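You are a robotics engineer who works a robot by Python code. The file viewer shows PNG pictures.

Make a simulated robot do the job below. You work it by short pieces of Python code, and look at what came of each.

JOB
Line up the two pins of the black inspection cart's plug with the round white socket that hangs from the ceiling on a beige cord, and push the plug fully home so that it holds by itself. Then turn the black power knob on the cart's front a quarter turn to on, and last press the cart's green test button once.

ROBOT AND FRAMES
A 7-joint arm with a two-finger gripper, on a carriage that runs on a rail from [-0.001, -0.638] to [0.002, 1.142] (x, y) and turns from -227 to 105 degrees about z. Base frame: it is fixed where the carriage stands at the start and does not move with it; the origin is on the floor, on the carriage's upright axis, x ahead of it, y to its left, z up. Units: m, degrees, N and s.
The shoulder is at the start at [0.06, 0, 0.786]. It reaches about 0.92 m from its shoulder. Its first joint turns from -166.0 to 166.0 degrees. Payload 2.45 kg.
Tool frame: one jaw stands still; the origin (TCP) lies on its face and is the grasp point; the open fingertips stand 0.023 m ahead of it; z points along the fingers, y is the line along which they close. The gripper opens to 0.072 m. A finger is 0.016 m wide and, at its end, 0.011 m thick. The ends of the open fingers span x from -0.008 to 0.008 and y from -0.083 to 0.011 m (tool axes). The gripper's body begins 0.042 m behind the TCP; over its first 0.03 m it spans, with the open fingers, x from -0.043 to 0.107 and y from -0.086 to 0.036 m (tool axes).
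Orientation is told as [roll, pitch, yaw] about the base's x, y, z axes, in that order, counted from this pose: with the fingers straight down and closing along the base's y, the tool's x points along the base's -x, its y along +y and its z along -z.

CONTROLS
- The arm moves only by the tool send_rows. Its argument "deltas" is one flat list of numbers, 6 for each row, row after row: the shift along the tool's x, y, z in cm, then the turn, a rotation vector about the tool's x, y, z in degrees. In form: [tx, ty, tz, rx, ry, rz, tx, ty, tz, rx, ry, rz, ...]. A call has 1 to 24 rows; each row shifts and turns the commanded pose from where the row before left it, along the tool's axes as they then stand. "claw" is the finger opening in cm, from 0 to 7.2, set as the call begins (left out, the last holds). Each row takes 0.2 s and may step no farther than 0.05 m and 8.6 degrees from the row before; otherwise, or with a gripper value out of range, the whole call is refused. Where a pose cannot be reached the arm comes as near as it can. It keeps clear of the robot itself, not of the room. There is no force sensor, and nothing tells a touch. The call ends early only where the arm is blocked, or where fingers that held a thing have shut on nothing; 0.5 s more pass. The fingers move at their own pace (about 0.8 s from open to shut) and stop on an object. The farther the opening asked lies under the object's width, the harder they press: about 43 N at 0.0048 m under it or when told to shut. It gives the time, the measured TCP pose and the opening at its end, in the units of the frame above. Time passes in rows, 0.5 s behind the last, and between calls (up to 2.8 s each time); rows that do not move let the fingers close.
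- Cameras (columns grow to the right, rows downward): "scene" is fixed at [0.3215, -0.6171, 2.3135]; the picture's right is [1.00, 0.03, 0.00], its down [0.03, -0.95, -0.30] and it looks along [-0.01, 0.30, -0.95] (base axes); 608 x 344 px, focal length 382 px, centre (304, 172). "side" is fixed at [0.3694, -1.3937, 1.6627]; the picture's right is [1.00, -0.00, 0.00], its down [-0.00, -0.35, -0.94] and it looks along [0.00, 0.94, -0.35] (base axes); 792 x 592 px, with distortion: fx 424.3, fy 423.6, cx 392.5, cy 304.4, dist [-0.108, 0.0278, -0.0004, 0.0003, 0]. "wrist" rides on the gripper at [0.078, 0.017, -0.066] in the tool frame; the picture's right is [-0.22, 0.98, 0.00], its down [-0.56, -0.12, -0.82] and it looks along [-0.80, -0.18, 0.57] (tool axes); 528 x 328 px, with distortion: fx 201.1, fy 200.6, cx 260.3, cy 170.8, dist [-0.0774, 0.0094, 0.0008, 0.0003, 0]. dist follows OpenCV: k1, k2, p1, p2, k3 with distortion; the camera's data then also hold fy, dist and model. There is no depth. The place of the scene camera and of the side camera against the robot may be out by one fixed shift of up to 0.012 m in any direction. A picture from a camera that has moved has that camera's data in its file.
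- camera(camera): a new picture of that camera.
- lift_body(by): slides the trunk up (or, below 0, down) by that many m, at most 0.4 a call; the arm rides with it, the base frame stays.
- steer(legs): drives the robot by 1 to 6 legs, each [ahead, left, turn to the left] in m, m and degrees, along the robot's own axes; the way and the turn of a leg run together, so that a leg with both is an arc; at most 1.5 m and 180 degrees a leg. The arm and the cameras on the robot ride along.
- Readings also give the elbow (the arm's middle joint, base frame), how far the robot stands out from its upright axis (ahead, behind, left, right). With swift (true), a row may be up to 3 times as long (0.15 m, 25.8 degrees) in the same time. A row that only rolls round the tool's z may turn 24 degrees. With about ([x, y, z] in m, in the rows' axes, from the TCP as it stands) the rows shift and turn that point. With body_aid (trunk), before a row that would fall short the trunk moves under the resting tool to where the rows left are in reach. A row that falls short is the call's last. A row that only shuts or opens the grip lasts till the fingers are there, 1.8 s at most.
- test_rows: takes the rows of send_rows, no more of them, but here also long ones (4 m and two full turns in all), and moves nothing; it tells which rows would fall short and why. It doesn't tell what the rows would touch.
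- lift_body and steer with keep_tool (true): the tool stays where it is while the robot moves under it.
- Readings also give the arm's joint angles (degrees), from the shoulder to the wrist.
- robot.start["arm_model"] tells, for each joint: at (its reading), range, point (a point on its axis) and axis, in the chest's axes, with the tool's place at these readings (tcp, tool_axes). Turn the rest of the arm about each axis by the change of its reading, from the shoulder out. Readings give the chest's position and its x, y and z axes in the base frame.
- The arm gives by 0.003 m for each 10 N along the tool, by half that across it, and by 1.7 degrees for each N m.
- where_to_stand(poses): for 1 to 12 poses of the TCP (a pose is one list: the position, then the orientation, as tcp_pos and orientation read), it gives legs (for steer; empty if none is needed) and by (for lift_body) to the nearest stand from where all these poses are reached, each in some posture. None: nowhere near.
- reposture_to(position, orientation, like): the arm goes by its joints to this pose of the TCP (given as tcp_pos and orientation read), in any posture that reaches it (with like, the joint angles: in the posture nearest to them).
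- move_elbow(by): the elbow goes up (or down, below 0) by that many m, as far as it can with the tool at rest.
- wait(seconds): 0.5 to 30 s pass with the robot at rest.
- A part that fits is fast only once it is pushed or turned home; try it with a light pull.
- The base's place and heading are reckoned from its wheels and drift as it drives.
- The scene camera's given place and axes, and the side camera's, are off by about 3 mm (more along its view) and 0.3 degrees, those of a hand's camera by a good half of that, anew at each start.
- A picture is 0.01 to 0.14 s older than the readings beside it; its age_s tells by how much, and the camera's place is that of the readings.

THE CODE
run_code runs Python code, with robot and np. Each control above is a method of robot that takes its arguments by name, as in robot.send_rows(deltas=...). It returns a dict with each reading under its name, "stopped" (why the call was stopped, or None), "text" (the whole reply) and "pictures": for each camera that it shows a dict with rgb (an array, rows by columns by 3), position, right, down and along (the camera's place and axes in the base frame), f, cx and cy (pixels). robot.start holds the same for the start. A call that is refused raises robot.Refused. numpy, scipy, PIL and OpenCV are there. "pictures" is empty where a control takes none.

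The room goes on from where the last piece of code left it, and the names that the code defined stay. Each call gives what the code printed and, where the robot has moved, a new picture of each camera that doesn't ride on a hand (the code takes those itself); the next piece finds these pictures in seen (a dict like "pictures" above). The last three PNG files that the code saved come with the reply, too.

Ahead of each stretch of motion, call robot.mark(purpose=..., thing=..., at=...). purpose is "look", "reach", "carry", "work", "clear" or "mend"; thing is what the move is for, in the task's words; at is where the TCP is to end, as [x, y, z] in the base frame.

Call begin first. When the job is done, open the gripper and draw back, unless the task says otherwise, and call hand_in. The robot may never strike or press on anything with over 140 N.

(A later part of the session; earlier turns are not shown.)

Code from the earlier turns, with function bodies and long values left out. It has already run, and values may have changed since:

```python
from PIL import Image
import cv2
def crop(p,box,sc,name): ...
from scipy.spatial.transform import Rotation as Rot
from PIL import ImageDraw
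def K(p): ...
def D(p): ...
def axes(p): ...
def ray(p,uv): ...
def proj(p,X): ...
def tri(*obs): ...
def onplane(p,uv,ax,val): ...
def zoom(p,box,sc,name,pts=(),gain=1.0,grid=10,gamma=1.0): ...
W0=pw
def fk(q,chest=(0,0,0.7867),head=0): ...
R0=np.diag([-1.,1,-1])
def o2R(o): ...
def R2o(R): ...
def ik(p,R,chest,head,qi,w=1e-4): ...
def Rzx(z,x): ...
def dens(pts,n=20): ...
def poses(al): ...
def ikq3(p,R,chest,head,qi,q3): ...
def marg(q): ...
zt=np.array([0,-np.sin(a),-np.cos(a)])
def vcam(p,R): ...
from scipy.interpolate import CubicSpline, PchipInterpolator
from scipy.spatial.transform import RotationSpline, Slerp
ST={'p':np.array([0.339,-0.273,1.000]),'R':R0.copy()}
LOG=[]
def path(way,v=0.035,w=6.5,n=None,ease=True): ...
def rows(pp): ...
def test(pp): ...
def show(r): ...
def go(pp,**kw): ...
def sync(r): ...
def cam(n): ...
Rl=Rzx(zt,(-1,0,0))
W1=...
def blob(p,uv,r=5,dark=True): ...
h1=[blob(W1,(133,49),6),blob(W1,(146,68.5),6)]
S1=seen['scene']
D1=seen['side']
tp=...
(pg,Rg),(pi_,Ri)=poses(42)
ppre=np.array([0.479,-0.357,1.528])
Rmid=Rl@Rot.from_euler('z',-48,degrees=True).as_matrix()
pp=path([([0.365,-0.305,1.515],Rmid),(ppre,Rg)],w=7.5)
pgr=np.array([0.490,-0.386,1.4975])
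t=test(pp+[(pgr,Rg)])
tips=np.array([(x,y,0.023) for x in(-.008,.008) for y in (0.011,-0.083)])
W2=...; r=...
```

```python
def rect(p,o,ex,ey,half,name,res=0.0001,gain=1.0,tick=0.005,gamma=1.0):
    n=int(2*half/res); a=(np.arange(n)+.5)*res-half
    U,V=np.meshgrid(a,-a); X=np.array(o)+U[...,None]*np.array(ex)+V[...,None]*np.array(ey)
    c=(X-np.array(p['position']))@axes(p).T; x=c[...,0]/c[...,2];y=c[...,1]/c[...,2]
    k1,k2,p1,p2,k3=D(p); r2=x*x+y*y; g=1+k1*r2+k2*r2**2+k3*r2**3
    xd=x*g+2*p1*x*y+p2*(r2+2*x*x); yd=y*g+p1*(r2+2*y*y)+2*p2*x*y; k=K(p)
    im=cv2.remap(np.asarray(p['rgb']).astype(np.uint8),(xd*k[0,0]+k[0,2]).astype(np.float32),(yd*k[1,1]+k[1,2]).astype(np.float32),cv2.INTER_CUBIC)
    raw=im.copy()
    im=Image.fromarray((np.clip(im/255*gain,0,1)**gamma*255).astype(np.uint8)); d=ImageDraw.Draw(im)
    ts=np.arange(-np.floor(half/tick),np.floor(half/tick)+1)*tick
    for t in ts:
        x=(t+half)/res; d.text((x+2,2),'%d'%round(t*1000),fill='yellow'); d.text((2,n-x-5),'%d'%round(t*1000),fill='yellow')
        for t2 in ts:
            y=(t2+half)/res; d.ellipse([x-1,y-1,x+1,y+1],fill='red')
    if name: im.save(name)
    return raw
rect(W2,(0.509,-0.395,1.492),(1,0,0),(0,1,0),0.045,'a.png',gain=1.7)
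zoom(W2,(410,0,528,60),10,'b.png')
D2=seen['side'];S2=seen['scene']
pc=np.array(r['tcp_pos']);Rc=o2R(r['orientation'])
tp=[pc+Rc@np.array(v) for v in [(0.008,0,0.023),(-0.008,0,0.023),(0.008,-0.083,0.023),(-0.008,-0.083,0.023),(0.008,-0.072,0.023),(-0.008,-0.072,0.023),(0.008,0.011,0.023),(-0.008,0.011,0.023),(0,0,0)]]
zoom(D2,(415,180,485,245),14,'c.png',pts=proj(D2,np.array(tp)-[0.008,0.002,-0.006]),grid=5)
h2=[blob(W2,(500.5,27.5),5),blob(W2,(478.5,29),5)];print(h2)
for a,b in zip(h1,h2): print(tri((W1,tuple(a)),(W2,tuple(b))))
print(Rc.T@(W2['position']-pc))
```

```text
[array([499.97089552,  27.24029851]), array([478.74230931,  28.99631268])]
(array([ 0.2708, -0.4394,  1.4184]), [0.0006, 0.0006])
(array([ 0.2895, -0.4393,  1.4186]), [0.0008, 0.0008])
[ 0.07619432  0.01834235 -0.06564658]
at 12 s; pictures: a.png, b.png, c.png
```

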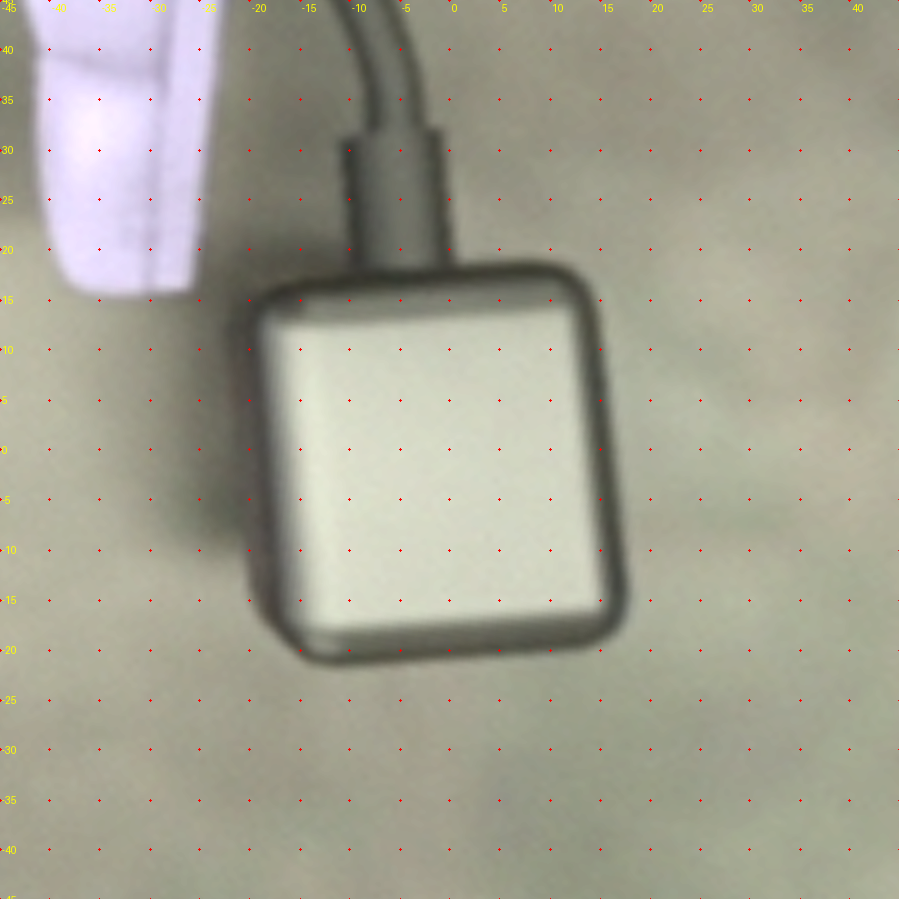

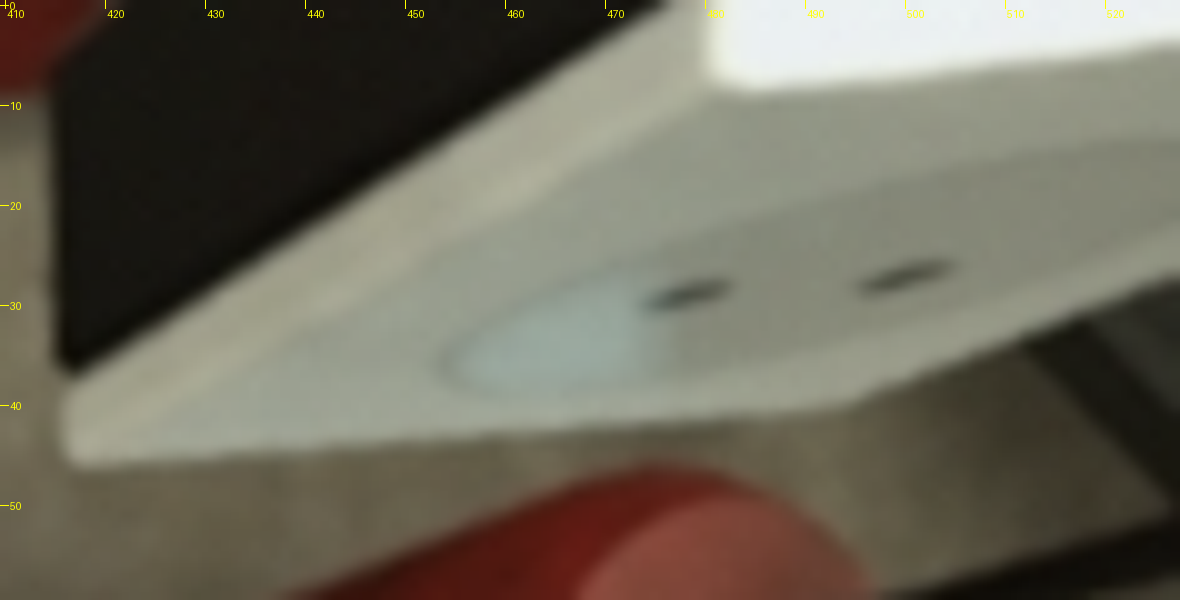

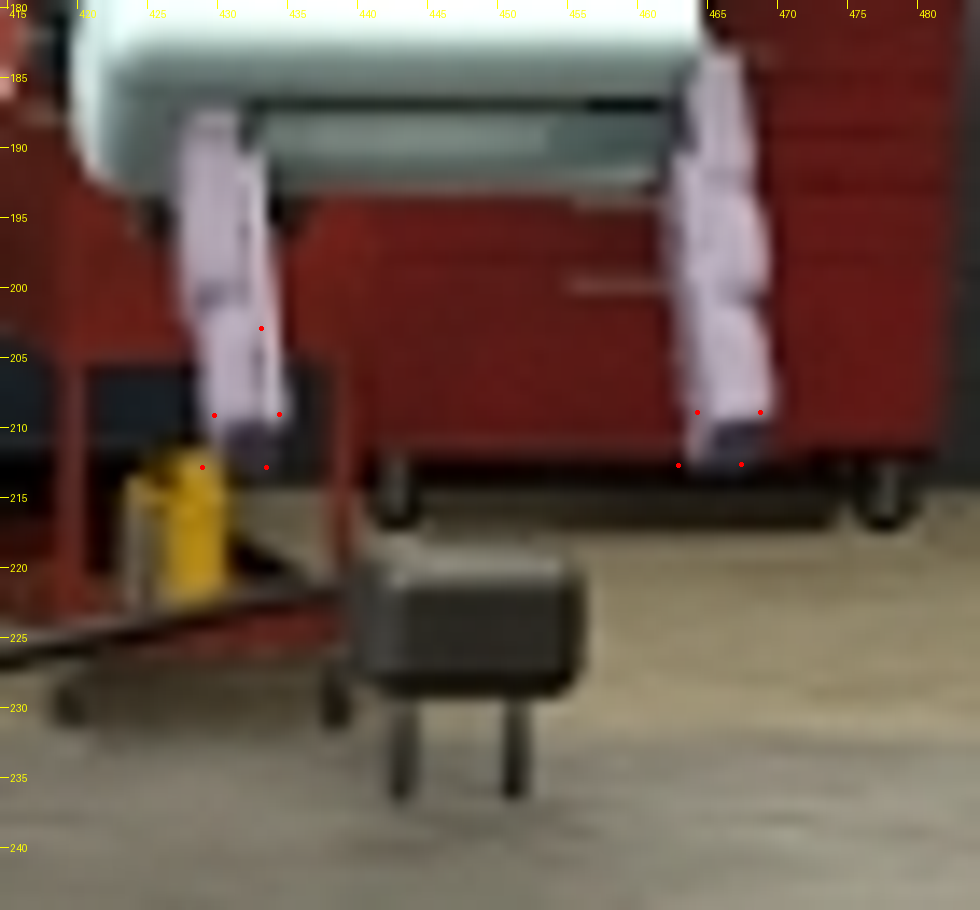

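```python
print((axes(W1)@o2R(LOG[2]['orientation'])).round(4)); print((axes(W2)@Rc).round(4)); print((axes(W0)@R0).round(4)); print((axes(W2)@Rg).round(4))
U,_,Vt=np.linalg.svd((axes(W0)@R0+axes(W2)@Rg+axes(W1)@Rl)/3); camAx=U@Vt
camT=np.array([0.078,0.017,-0.066])
def vcam(p,R,W=None):
    A=camAx@R.T; d=dict(W if W is not None else W0); d.update(position=p+R@camT,right=A[0],down=A[1],along=A[2]); return d
T2=vcam(np.zeros(3),np.eye(3),W2)
fp=[(0.008,0,0.023),(-0.008,0,0.023),(0.008,-0.083,0.023),(0.008,-0.072,0.023),(-0.008,-0.072,0.023),(0.008,0.011,0.023),(0.008,0,0),(0.008,0,-0.02),(0.008,-0.072,0),(-0.008,-0.072,0),(-0.008,-0.072,-0.02)]
zoom(T2,(90,90,310,240),6,'a.png',pts=proj(T2,fp),gain=1.4)
rect(vcam(ST['p'],ST['R'],W2),(0.509,-0.395,1.491),Rot.from_euler('z',5,degrees=True).apply([1,0,0]),Rot.from_euler('z',5,degrees=True).apply([0,1,0]),0.04,'b.png',gain=1.7)
print(fk(np.array(r['joint angles']),r['chest position'])[0], vcam(ST['p'],ST['R'])['position'])
```

```text
[[-0.2193  0.9757 -0.0013]
 [-0.5592 -0.1267 -0.8192]
 [-0.7995 -0.179   0.5735]]
[[-2.170e-01  9.762e-01  4.000e-04]
 [-5.601e-01 -1.241e-01 -8.190e-01]
 [-7.995e-01 -1.780e-01  5.738e-01]]
[[-2.187e-01  9.758e-01  3.000e-04]
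 [-5.601e-01 -1.253e-01 -8.189e-01]
 [-7.991e-01 -1.793e-01  5.739e-01]]
[[-0.222   0.975  -0.0032]
 [-0.5566 -0.1294 -0.8206]
 [-0.8006 -0.1805  0.5715]]
[ 0.47787227 -0.35623886  1.52715072] [ 0.46300424 -0.37195491  1.62923975]
at 12 s; pictures: a.png, b.png
```

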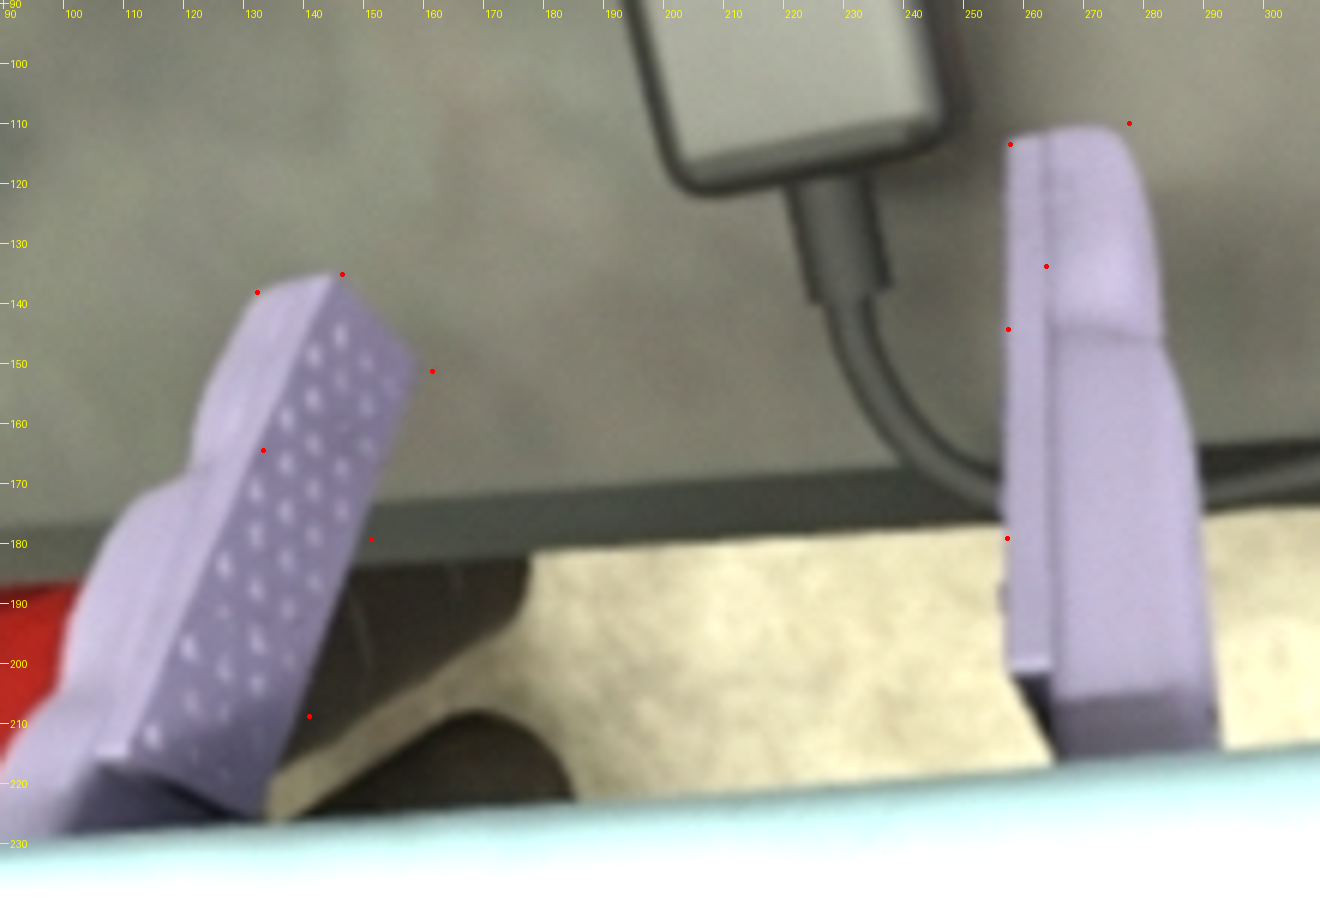

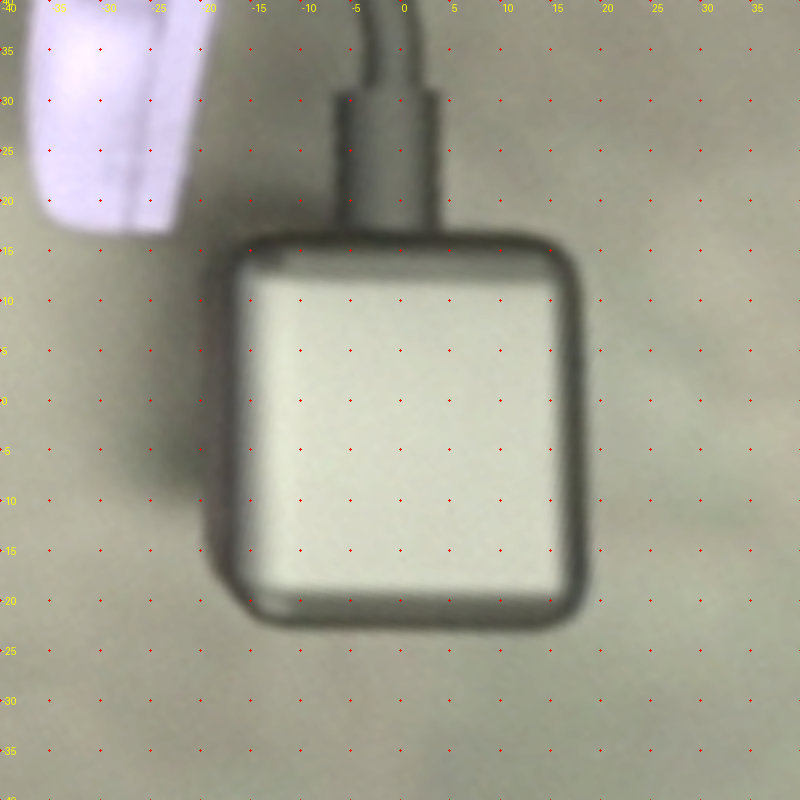

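```python
Rz5=Rot.from_euler('z',5.1,degrees=True).as_matrix()
Rg=Rz5@Rzx(zt,(0,-1,0.01))
o5=np.array([0.509,-0.395,0])
pgr=o5+Rz5@np.array([-0.0187,0.008,1.499])
pp=path([(o5+Rz5@np.array([-0.0215,0.016,1.506]),Rg),(pgr,Rg)],v=0.012)
print(len(pp),pgr,test(pp))
robot.mark(purpose='reach',thing="the cart's plug",at=[float(x) for x in pgr])
r=go(pp,claw=5.0); W3=cam('wrist'); D3=cam('side'); S3=cam('scene')
zoom(W3,(130,60,330,240),5,'a.png',gain=1.4)
rect(vcam(ST['p'],ST['R'],W3),(0.509,-0.395,1.491),Rz5[:,0],Rz5[:,1],0.04,'b.png',gain=1.7)
zoom(D3,(415,180,485,245),14,'c.png',grid=5,gain=1.3)
```

```text
5 [ 0.48966288 -0.38869399  1.499     ] every row is in reach
{'stopped': None, 't': 13.3, 'tcp_pos': [0.4905, -0.3881, 1.4992], 'orientation': [0.1, 41.8, 95.0], 'gripper_width': 0.05, 'joint angles': [27.3, 14.4, 30.6, 57.7, -95.1, 126.5, -151.9], 'elbow': [0.1856, -0.2613, 1.4884], 'chest position': [-0.0015, -0.2185, 1.1048], 'robot x, y, heading': [0.001, -0.2169, -0.0], 'trunk travel left (down, up)': [-0.588, 0.002]}
 err mm [0.8 0.6 0.2] deg [ 0.19  0.09 -0.17]
at 13 s; pictures: scene, side, a.png, b.png, c.png
```

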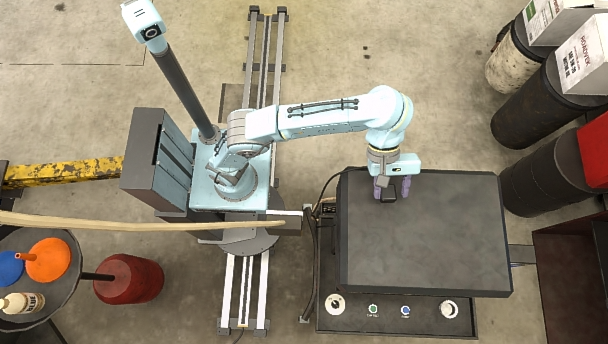

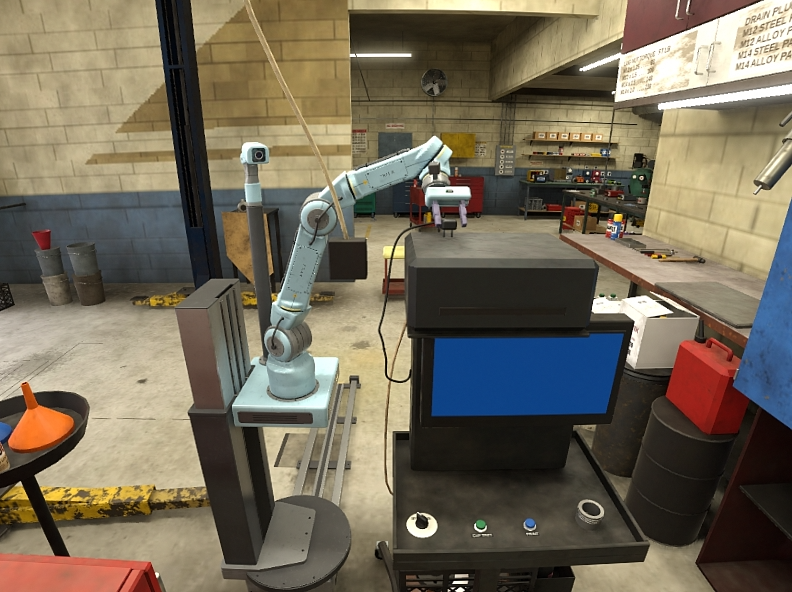

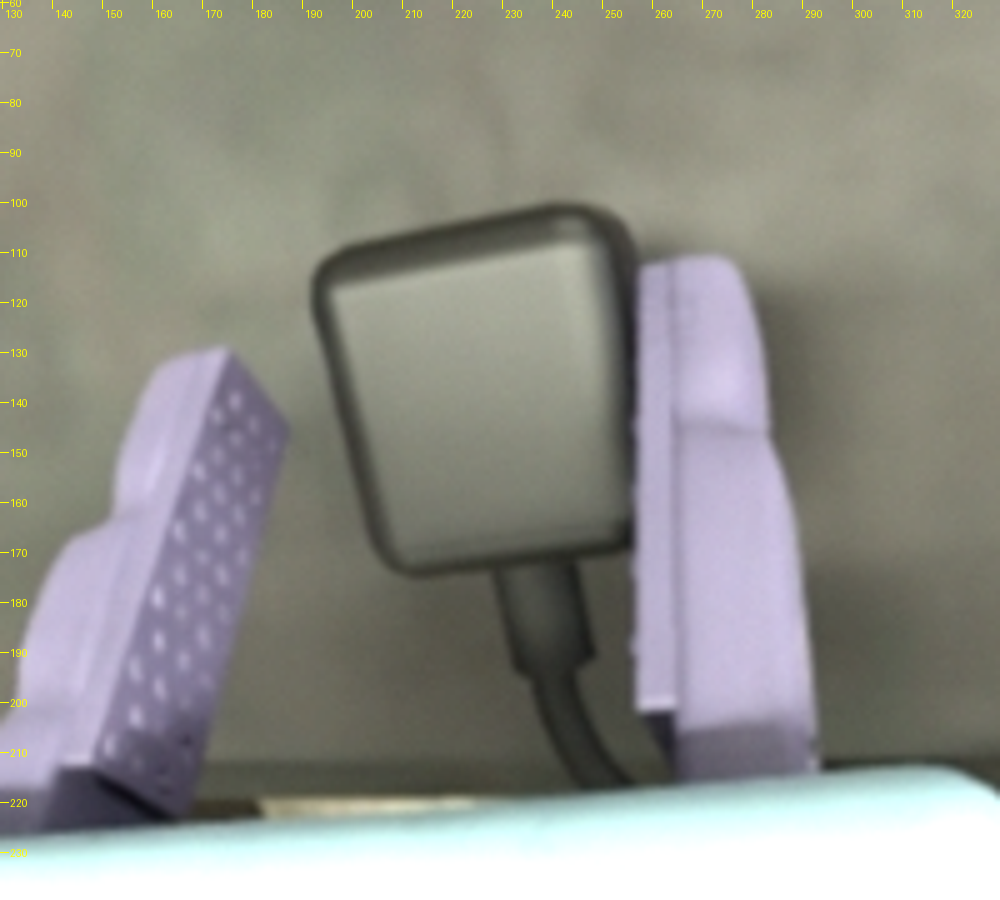

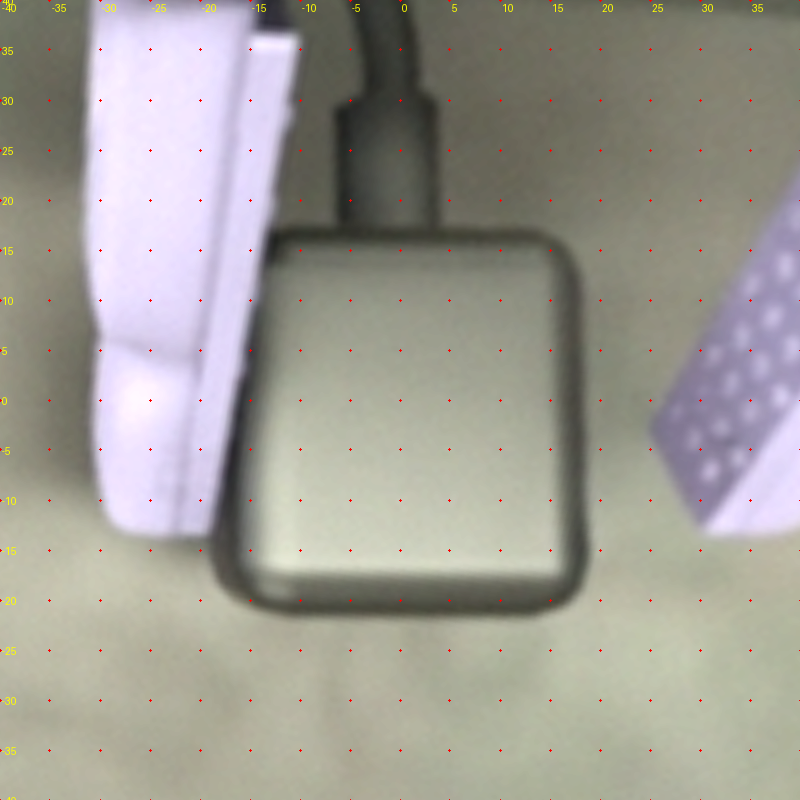

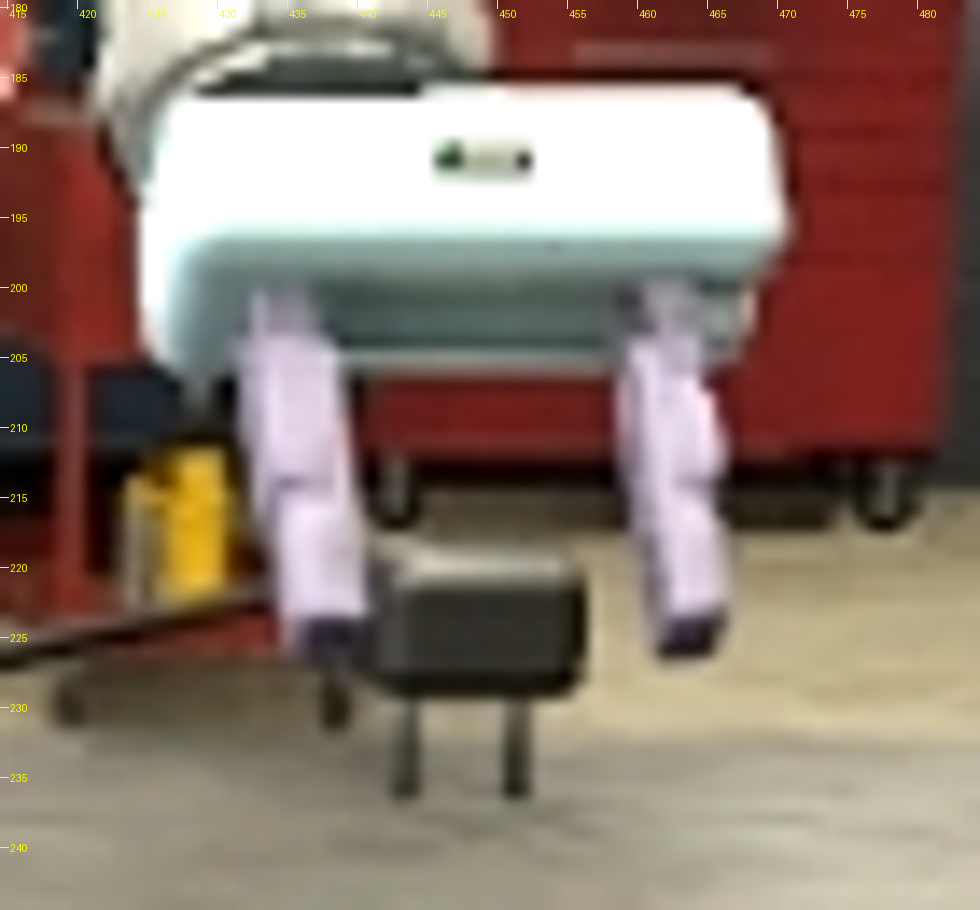

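```python
r=go([(ST['p'],ST['R'])],claw=0); W4=cam('wrist'); D4=cam('side')
PG,RGp=ST['p'].copy(),ST['R'].copy()
zoom(W4,(130,60,330,240),5,'a.png',gain=1.4)
rect(vcam(ST['p'],ST['R'],W4),(0.509,-0.395,1.491),Rz5[:,0],Rz5[:,1],0.04,'b.png',gain=1.7)
ims=[np.asarray(p['rgb'])[205:245,428:468] for p in (D2,D3,D4)]
Image.fromarray(np.hstack(ims).astype(np.uint8)).resize((1440,480),Image.BICUBIC).save('c.png')
```

```text
{'stopped': None, 't': 14.1, 'tcp_pos': [0.4908, -0.3881, 1.499], 'orientation': [0.0, 41.8, 95.0], 'gripper_width': 0.0351, 'joint angles': [27.3, 14.4, 30.6, 57.7, -95.0, 126.4, -151.8], 'elbow': [0.1856, -0.2613, 1.4884], 'chest position': [-0.0014, -0.2186, 1.1048], 'robot x, y, heading': [0.001, -0.2169, -0.0], 'trunk travel left (down, up)': [-0.588, 0.002]}
 err mm [ 1.1  0.6 -0. ] deg [ 0.2   0.02 -0.1 ]
at 14 s; pictures: scene, side, a.png, b.png, c.png
```

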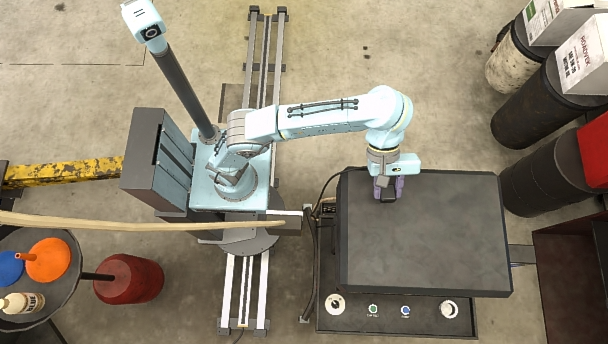

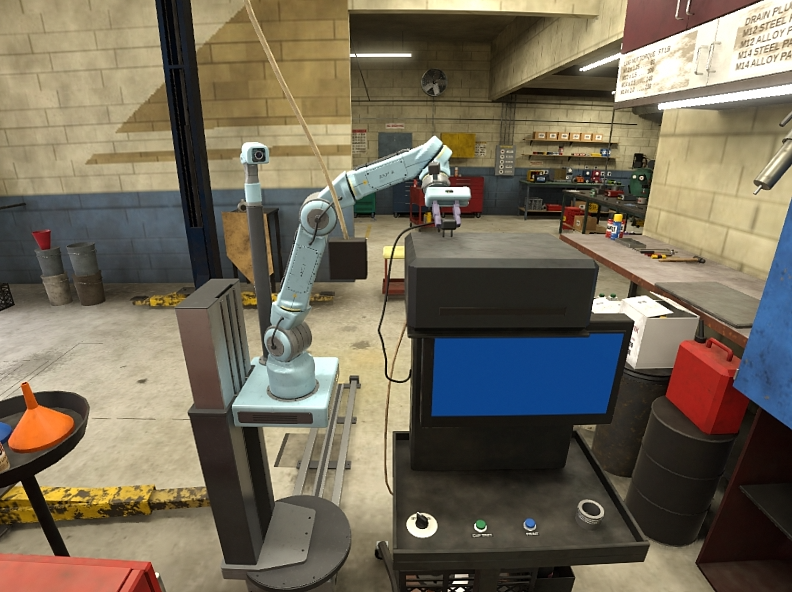

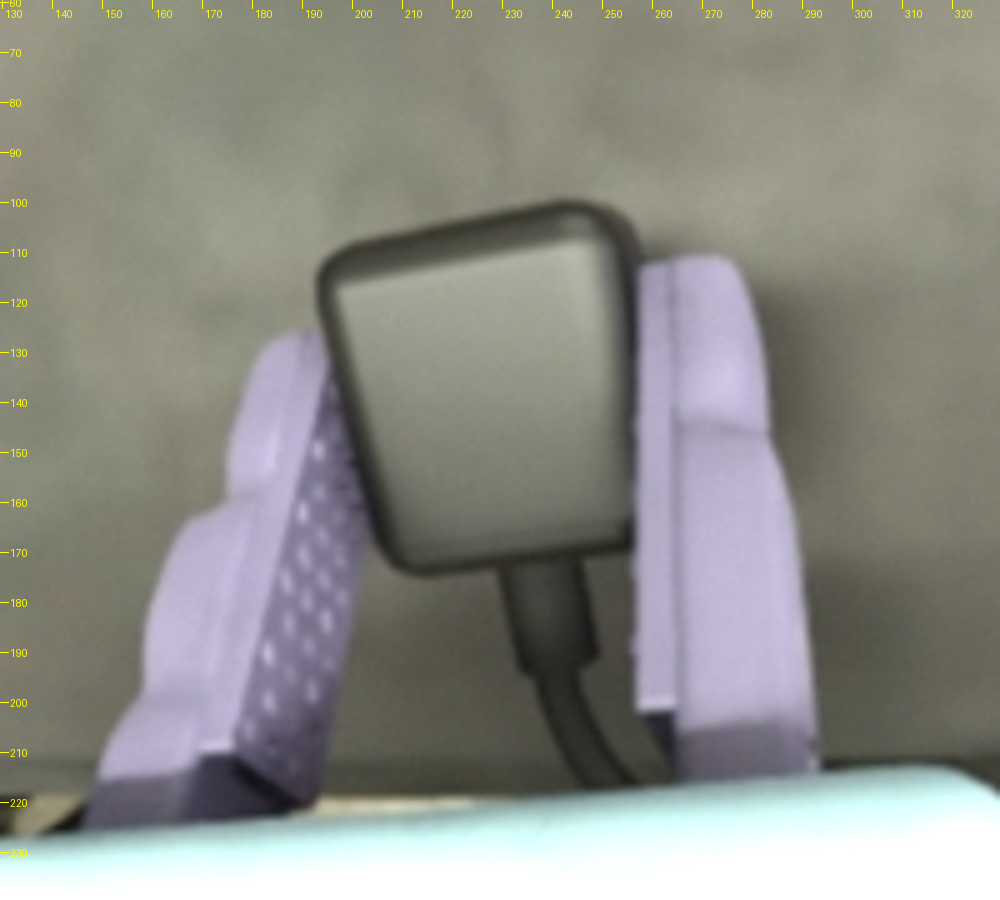

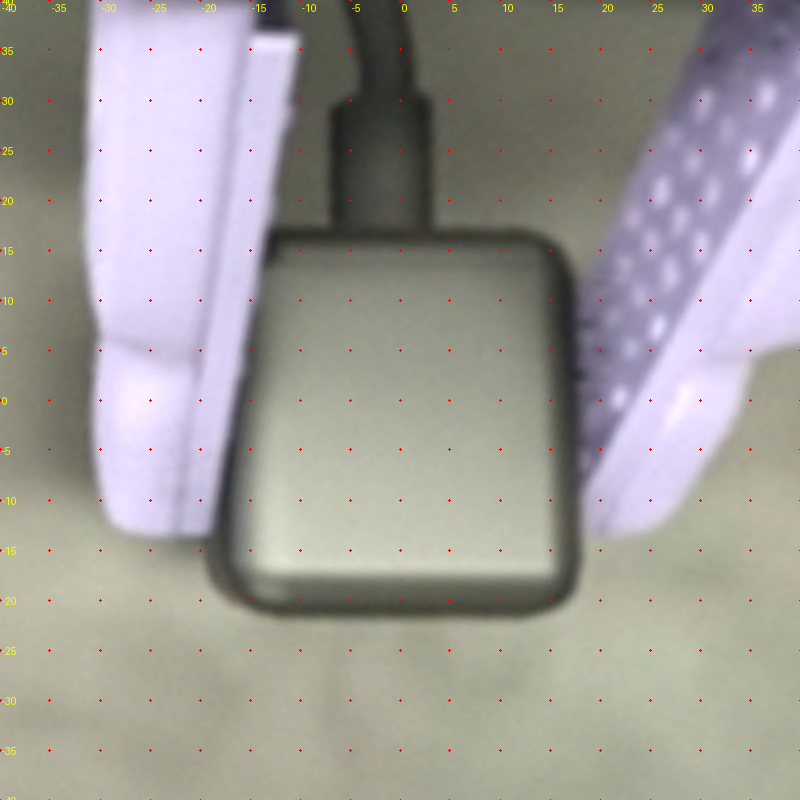

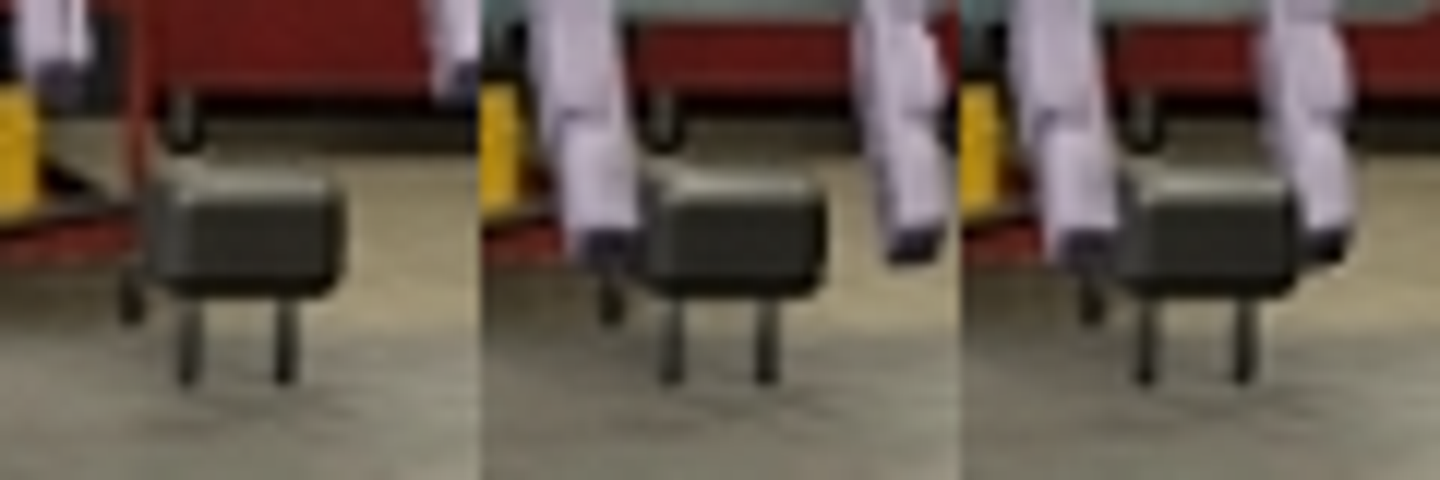

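```python
from scipy.ndimage import map_coordinates, gaussian_filter1d
def avg(n,k=8):
    ps=[cam(n) for _ in range(k)]; d=dict(ps[-1]); d['rgb']=np.mean([np.asarray(p['rgb'],float) for p in ps],0); d['sd']=np.std([np.asarray(p['rgb'],float) for p in ps],0).mean(); return d
W4=avg('wrist'); D4=avg('side'); print(W4['sd'],D4['sd'])
def edge(p,a,b,sign,half=2.5,n=30,ch=None):
    """subpixel edge points between pixels a,b; normal = left of a->b in picture; sign=+1: brighter along the normal"""
    g=np.asarray(p['rgb'],float); g=g.mean(2) if ch is None else g@np.array(ch,float)
    a=np.array(a,float);b=np.array(b,float); t=(b-a)/np.linalg.norm(b-a); nn=np.array([t[1],-t[0]])
    ss=np.arange(-half,half+.01,0.05); out=[]
    for c in np.linspace(a,b,n):
        v=np.mean([map_coordinates(g,(c+k*t+ss[:,None]*nn)[:,::-1].T,order=3,mode='nearest') for k in(-.7,0,.7)],0)
        out.append(c+ss[np.argmax(sign*np.gradient(v))]*nn)
    return np.array(out)
def planeN(p,pts):
    d=np.array([ray(p,tuple(x))[1] for x in pts]); 
    for it in range(3):
        n=np.linalg.svd(d)[2][-1]; e=d@n; d=d[np.abs(e)<2.2*e.std()+1e-9]
    return n,e.std()*200
Rg4=poses(42)[0][1]
V2=vcam(ppre,Rg4,W2);V3=vcam(PG,RGp,W3);V4=vcam(PG,RGp,W4)
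def P5(x,y,z=1.491): return o5+Rz5@np.array([x/1000,y/1000,z])
E={}
for nm,V,xr,yf,yb in (('2',V2,18.5,-23,16.8),('3',V3,18.4,-21.5,17.2),('4',V4,17.7,-21.5,17.2)):
    pr=lambda x,y:proj(V,P5(x,y))[0]
    e={'r':edge(V,pr(xr,10),pr(xr,-15),+1),'f':edge(V,pr(12,yf),pr(-10,yf),+1),
       'b':np.vstack([edge(V,pr(-12,yb),pr(-8.5,yb),+1,n=6),edge(V,pr(6,yb),pr(12,yb),+1,n=10)])}
    E[nm]=e
    for k,v in e.items():
        X=np.array([Rz5.T@(ray(V,tuple(u))[0]+ray(V,tuple(u))[1]*(1.491-V['position'][2])/ray(V,tuple(u))[1][2]-o5) for u in v])*1000
        i,j=(1,0) if k=='r' else (0,1)
        c=np.polyfit(X[:,i],X[:,j],1); print(nm,k,'slope deg',round(np.degrees(c[0]),2),'at0',round(c[1],2),'rms',round(np.std(np.polyval(c,X[:,i])-X[:,j]),3))
    nr,nf,nb=[planeN(V,e[k])[0] for k in 'rfb']
    ex=np.cross(nf,[0,0,1]);ex/=np.linalg.norm(ex); ey=np.cross(nr,ex);ey/=np.linalg.norm(ey); ey*=np.sign(ey[1])
    print('  cam',(Rz5.T@(V['position']-o5)).round(4),'yaw',np.degrees(np.arctan(ex[1]/ex[0])).round(2),'pitch',np.degrees(np.arcsin(ey[2])).round(2))
zoom(W2,(175,45,265,150),9,'a.png',pts=np.vstack(list(E['2'].values())),gain=1.6)
zoom(W4,(175,90,285,210),8,'b.png',pts=np.vstack(list(E['4'].values())),gain=1.6)
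zoom(W1,(185,195,245,235),16,'c.png',gain=1.8,grid=5)
```

```text
5.852360685267324 0.6889015429519134
2 r slope deg -1.01 at0 18.55 rms 0.044
2 f slope deg -0.88 at0 -23.1 rms 0.034
2 b slope deg 0.02 at0 16.84 rms 0.079
  cam [-0.0438  0.027   1.6292] yaw 4.22 pitch -4.26
3 r slope deg -1.44 at0 18.43 rms 0.078
3 f slope deg -0.06 at0 -21.7 rms 0.031
3 b slope deg -0.32 at0 17.22 rms 0.086
  cam [-0.0357 -0.0058  1.6002] yaw 5.04 pitch -3.02
4 r slope deg -1.45 at0 18.0 rms 0.27
4 f slope deg -0.13 at0 -21.83 rms 0.025
4 b slope deg -0.3 at0 17.22 rms 0.03
  cam [-0.0357 -0.0058  1.6002] yaw 4.98 pitch -2.72
at 14 s; pictures: a.png, b.png, c.png
```

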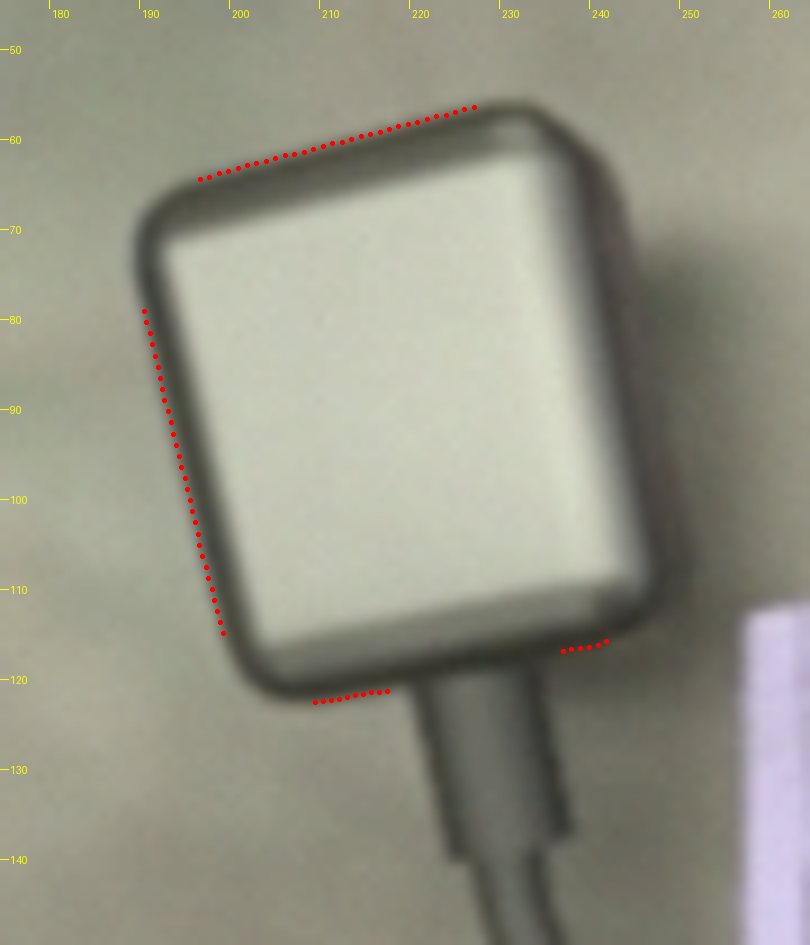

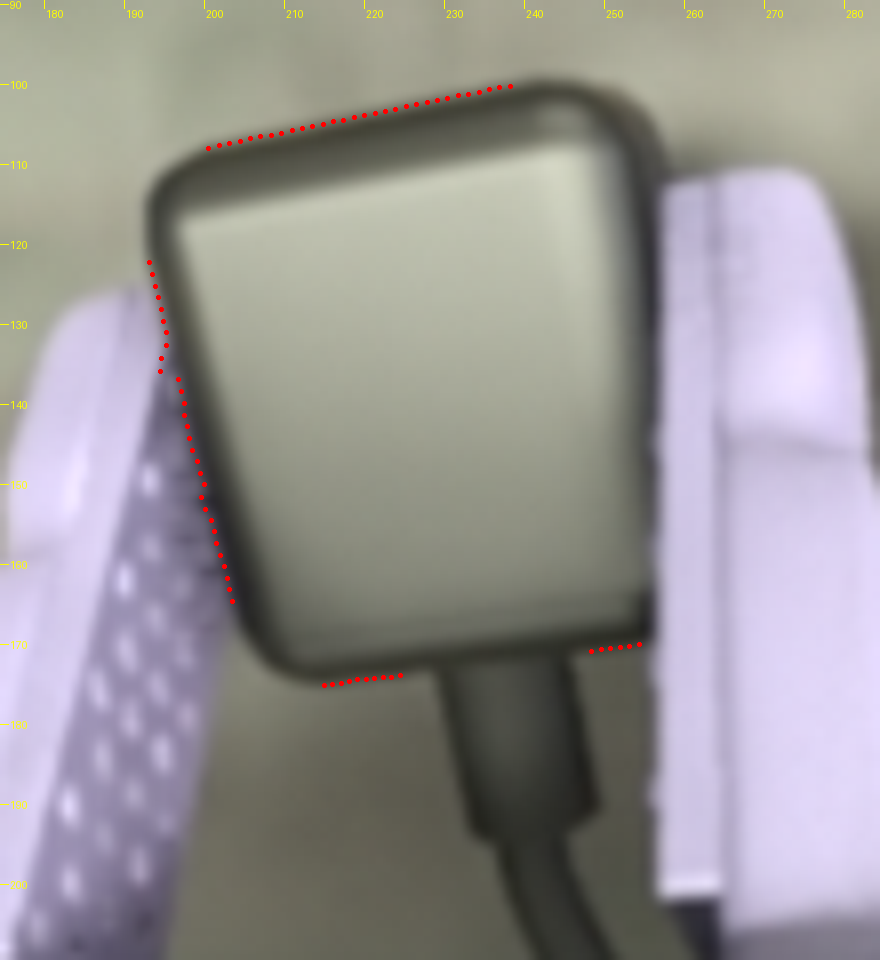

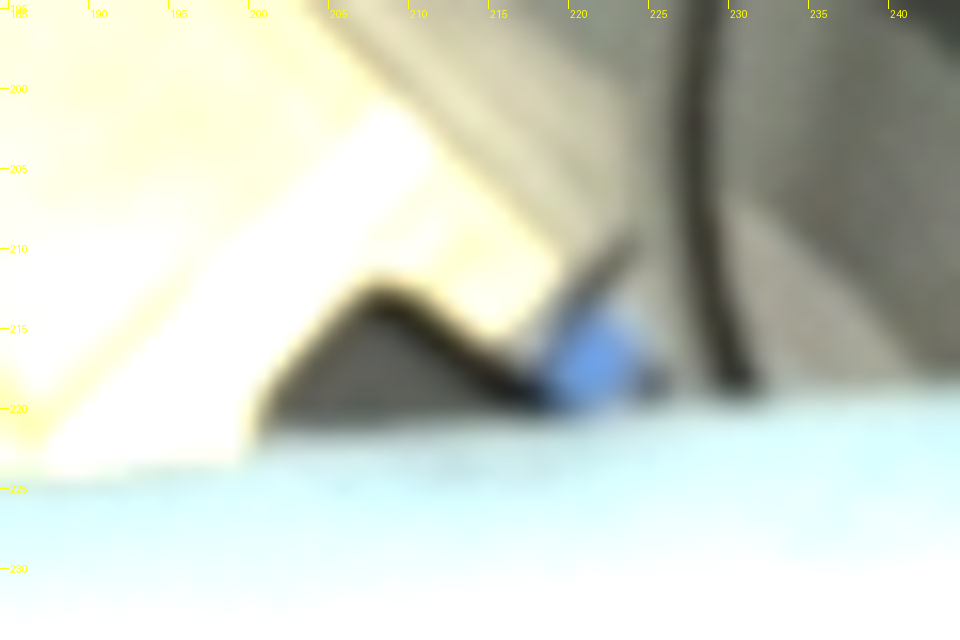

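```python
from scipy.spatial import ConvexHull
rng=np.random.default_rng(0); sph=rng.normal(size=(400,3)); sph/=np.linalg.norm(sph,axis=1)[:,None]
def plugmodel(hw=.018,hl=.0195,th=.021,rr=.004,yo=0):
    # frame: origin centre of the back face, z out of the back (pins to -z), y to the lead
    body=np.vstack([np.array([sx*(hw-rr),sy*(hl-rr),z])+rr*sph for sx in(-1,1) for sy in(-1,1) for z in(-rr,-th+rr)])
    pins=[np.array([[sx*.0095,yo,-th],[sx*.0095,yo,-th-.019]]) for sx in(-1,1)]
    return body,pins
def overlay(p,o,R,box,sc,name,gain=1.5,extra=(),**kw):
    body,pins=plugmodel(**kw); zoom(p,box,sc,name,gain=gain,grid=5,pts=extra); im=Image.open(name); d=ImageDraw.Draw(im)
    f=lambda u:[((a-box[0]+.5)*sc,(b-box[1]+.5)*sc) for a,b in u]
    u=proj(p,o+body@R.T); h=u[ConvexHull(u).vertices]; d.line(f(np.vstack([h,h[:1]])),fill='lime')
    for q in pins:
        z=f(proj(p,o+q@R.T)); d.line(z,fill='red'); x,y=z[1]; d.ellipse([x-3,y-3,x+3,y+3],outline='red')
    im.save(name)
Rp=Rz5@Rot.from_euler('x',-3,degrees=True).as_matrix(); op=P5(-1.1,-2.1,1.494)
OFF=np.array([0.0065,0.002,-0.006])
overlay(W1,op,Rp,(185,195,245,235),16,'a.png')
overlay(D4,op-OFF,Rp,(428,205,468,245),20,'b.png')
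overlay(V4,op,Rp,(175,90,285,210),8,'c.png')
for x in (0.497,0.499,0.518): 
    X=onplane(W1,(224.3,209.2),0,x); print(X,(Rp.T@(X-op)).round(4))
# plug in tool frame
oT=RGp.T@(op-PG); RT=RGp.T@Rp; print(oT,RT)
Rsock=np.array([[1,0,0],[0,0,-1],[0,1,0.]]).T  # columns: x, lead (down), back (+y)
print(Rsock,np.linalg.det(Rsock))
Rins=Rsock@RT.T; tipT=oT+RT@np.array([0,0,-0.040]); H=np.array([0.2803,-0.4393,1.4184])
print('tcp at touch',H-Rins@tipT,R2o(Rins))
```

```text
[ 0.497  -0.3968  1.4539] [-0.011   0.0035 -0.04  ]
[ 0.499  -0.3981  1.4537] [-0.0091  0.002  -0.0402]
[ 0.518  -0.4104  1.4525] [ 0.0087 -0.0118 -0.0422]
[ 0.00416011 -0.0176      0.01047394] [[-5.79788104e-17 -7.77145961e-01  6.29320391e-01]
 [-1.00000000e+00  2.68866890e-17 -1.09749666e-16]
 [ 2.58909275e-17 -6.29320391e-01 -7.77145961e-01]]
[[ 1.  0.  0.]
 [ 0.  0.  1.]
 [ 0. -1.  0.]] 1.0
tcp at touch [ 0.2627     -0.39377826  1.40857552] [180.  51. -90.]
at 14 s; pictures: a.png, b.png, c.png
```

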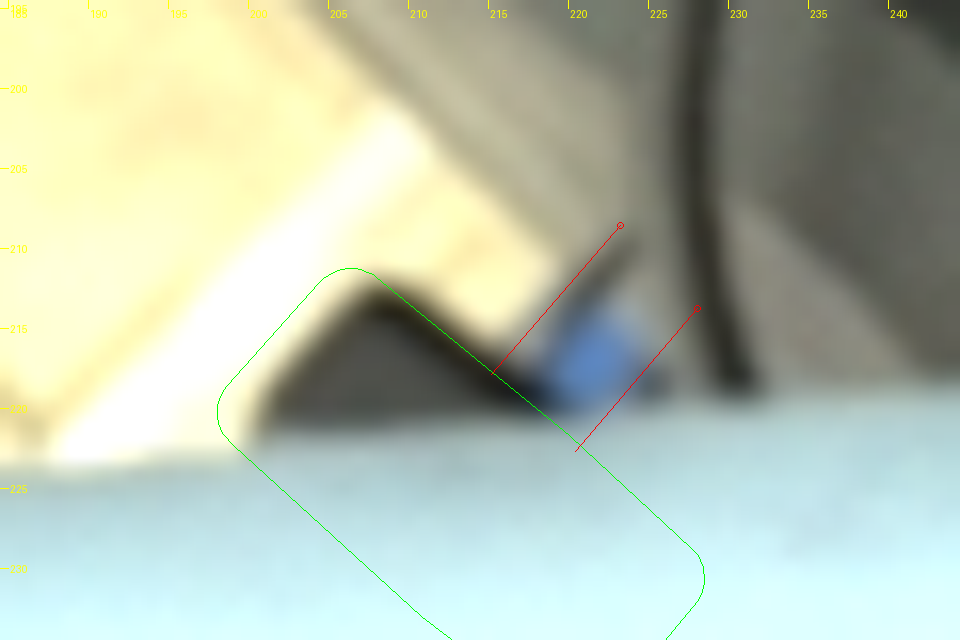

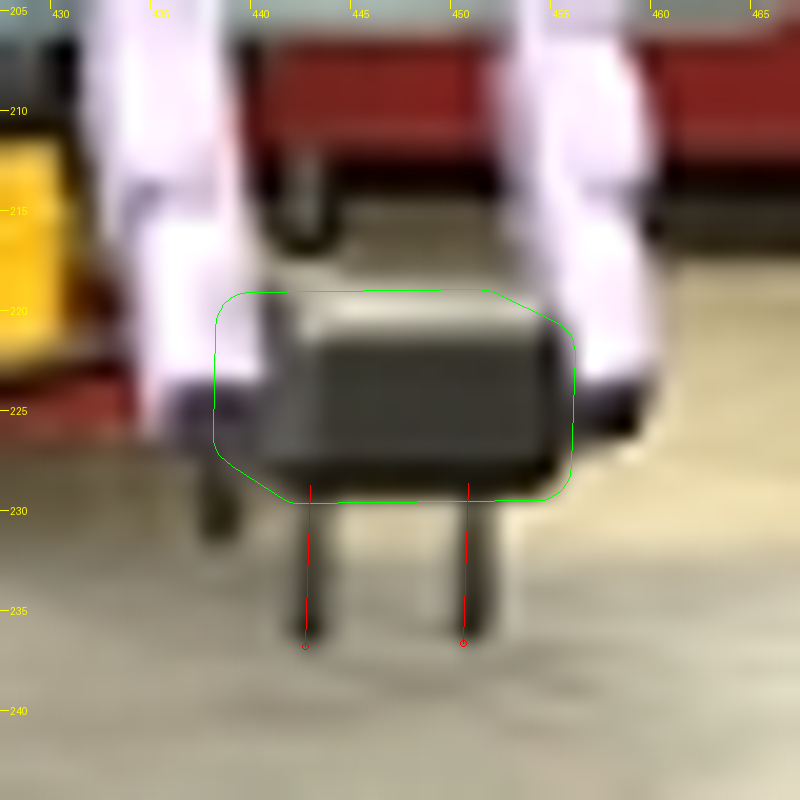

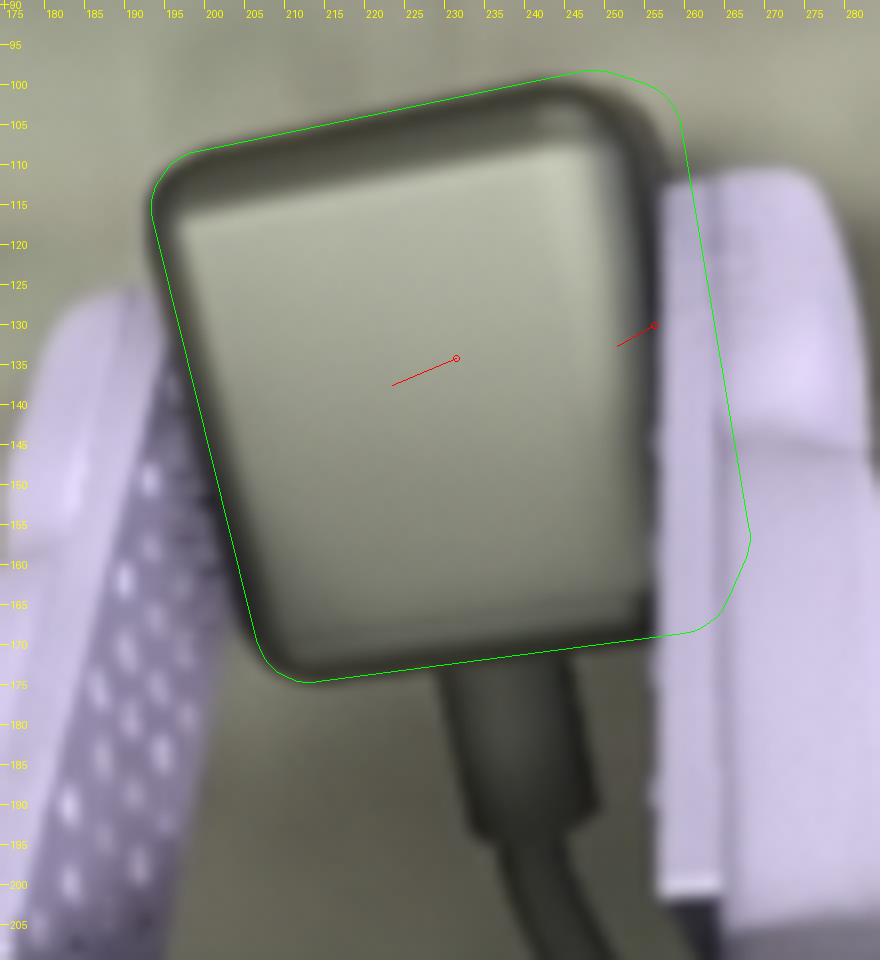

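```python
def Rpitch(e):  # tool z toward -y, elevation e
    e=np.radians(e); return Rzx((0,-np.cos(e),np.sin(e)),(0,np.sin(e),np.cos(e)))
qn=np.array(r['joint angles']); ch=np.array(r['chest position'])
ptouch=H-Rins@tipT
for M,e in (([0.285,-0.345,1.41],5),([0.28,-0.345,1.40],15),([0.28,-0.345,1.40],25)):
    pp=path([(PG+[-0.012,0.006,0.016],RGp),([0.385,-0.335,1.505],Rpitch(-34)),([0.315,-0.335,1.465],Rpitch(-17)),(M,Rpitch(e))],v=0.03,w=6)
    print(e,len(pp),test(pp))
    q=qn.copy()
    for p,R in pp: q,er=ik(p,R,ch,0,q,w=2e-3)
    print('  ',q.round(0),round(er,4))
    for dz in (0.3,0.36):
        q2=q.copy()
        for h in np.linspace(0,dz,12): q2,er=ik(np.array(M),Rpitch(e),ch-[0,0,h],0,q2,w=2e-3)
        print('   low',dz,q2.round(0),round(er,4))
        for t in np.linspace(0,1,8): q2,er=ik(np.array(M)*(1-t)+t*(ptouch-[0,0.02,0]),Rpitch(e*(1-t)+39*t),ch-[0,0,dz],0,q2,w=2e-3)
        print('     ins',q2.round(0),round(er,4),fk(q2,ch-[0,0,dz])[2][3].round(2))
```

```text
5 12 every row is in reach
   [  26.  -19.   30.  133. -120.  109. -100.] 0.0
   low 0.3 [  36.  -14.   32.   73. -119.  105. -151.] 0.0
     ins [  32.  -20.   10.  100. -147.   79. -106.] 0.0 [-0.03 -0.16  1.2 ]
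   low 0.36 [  38.   -5.   42.   52. -130.  112. -168.] 0.0
     ins [  32.  -17.   10.   86. -141.   71. -114.] 0.0 [-0.01 -0.17  1.14]
15 14 every row is in reach
   [  31.  -18.   34.  139. -132.  116.  -95.] 0.0
   low 0.3 [  33.  -18.   27.   85. -124.   97. -139.] 0.0
     ins [  31.  -20.    9.  100. -147.   79. -107.] 0.0 [-0.03 -0.16  1.2 ]
   low 0.36 [  35.  -12.   31.   68. -125.   98. -151.] 0.0
     ins [  32.  -17.   10.   86. -141.   72. -114.] 0.0 [-0.01 -0.17  1.14]
25 16 every row is in reach
   [  38.  -16.   39.  143. -145.  124.  -94.] 0.0
   low 0.3 [  33.  -20.   25.   92. -132.   92. -129.] 0.0
     ins [  32.  -20.   10.  100. -147.   79. -107.] 0.0 [-0.03 -0.16  1.2 ]
   low 0.36 [  33.  -15.   26.   77. -130.   90. -139.] 0.0
     ins [  31.  -17.   10.   86. -141.   72. -114.] 0.0 [-0.01 -0.17  1.14]
at 14 s; pictures: scene, side
```

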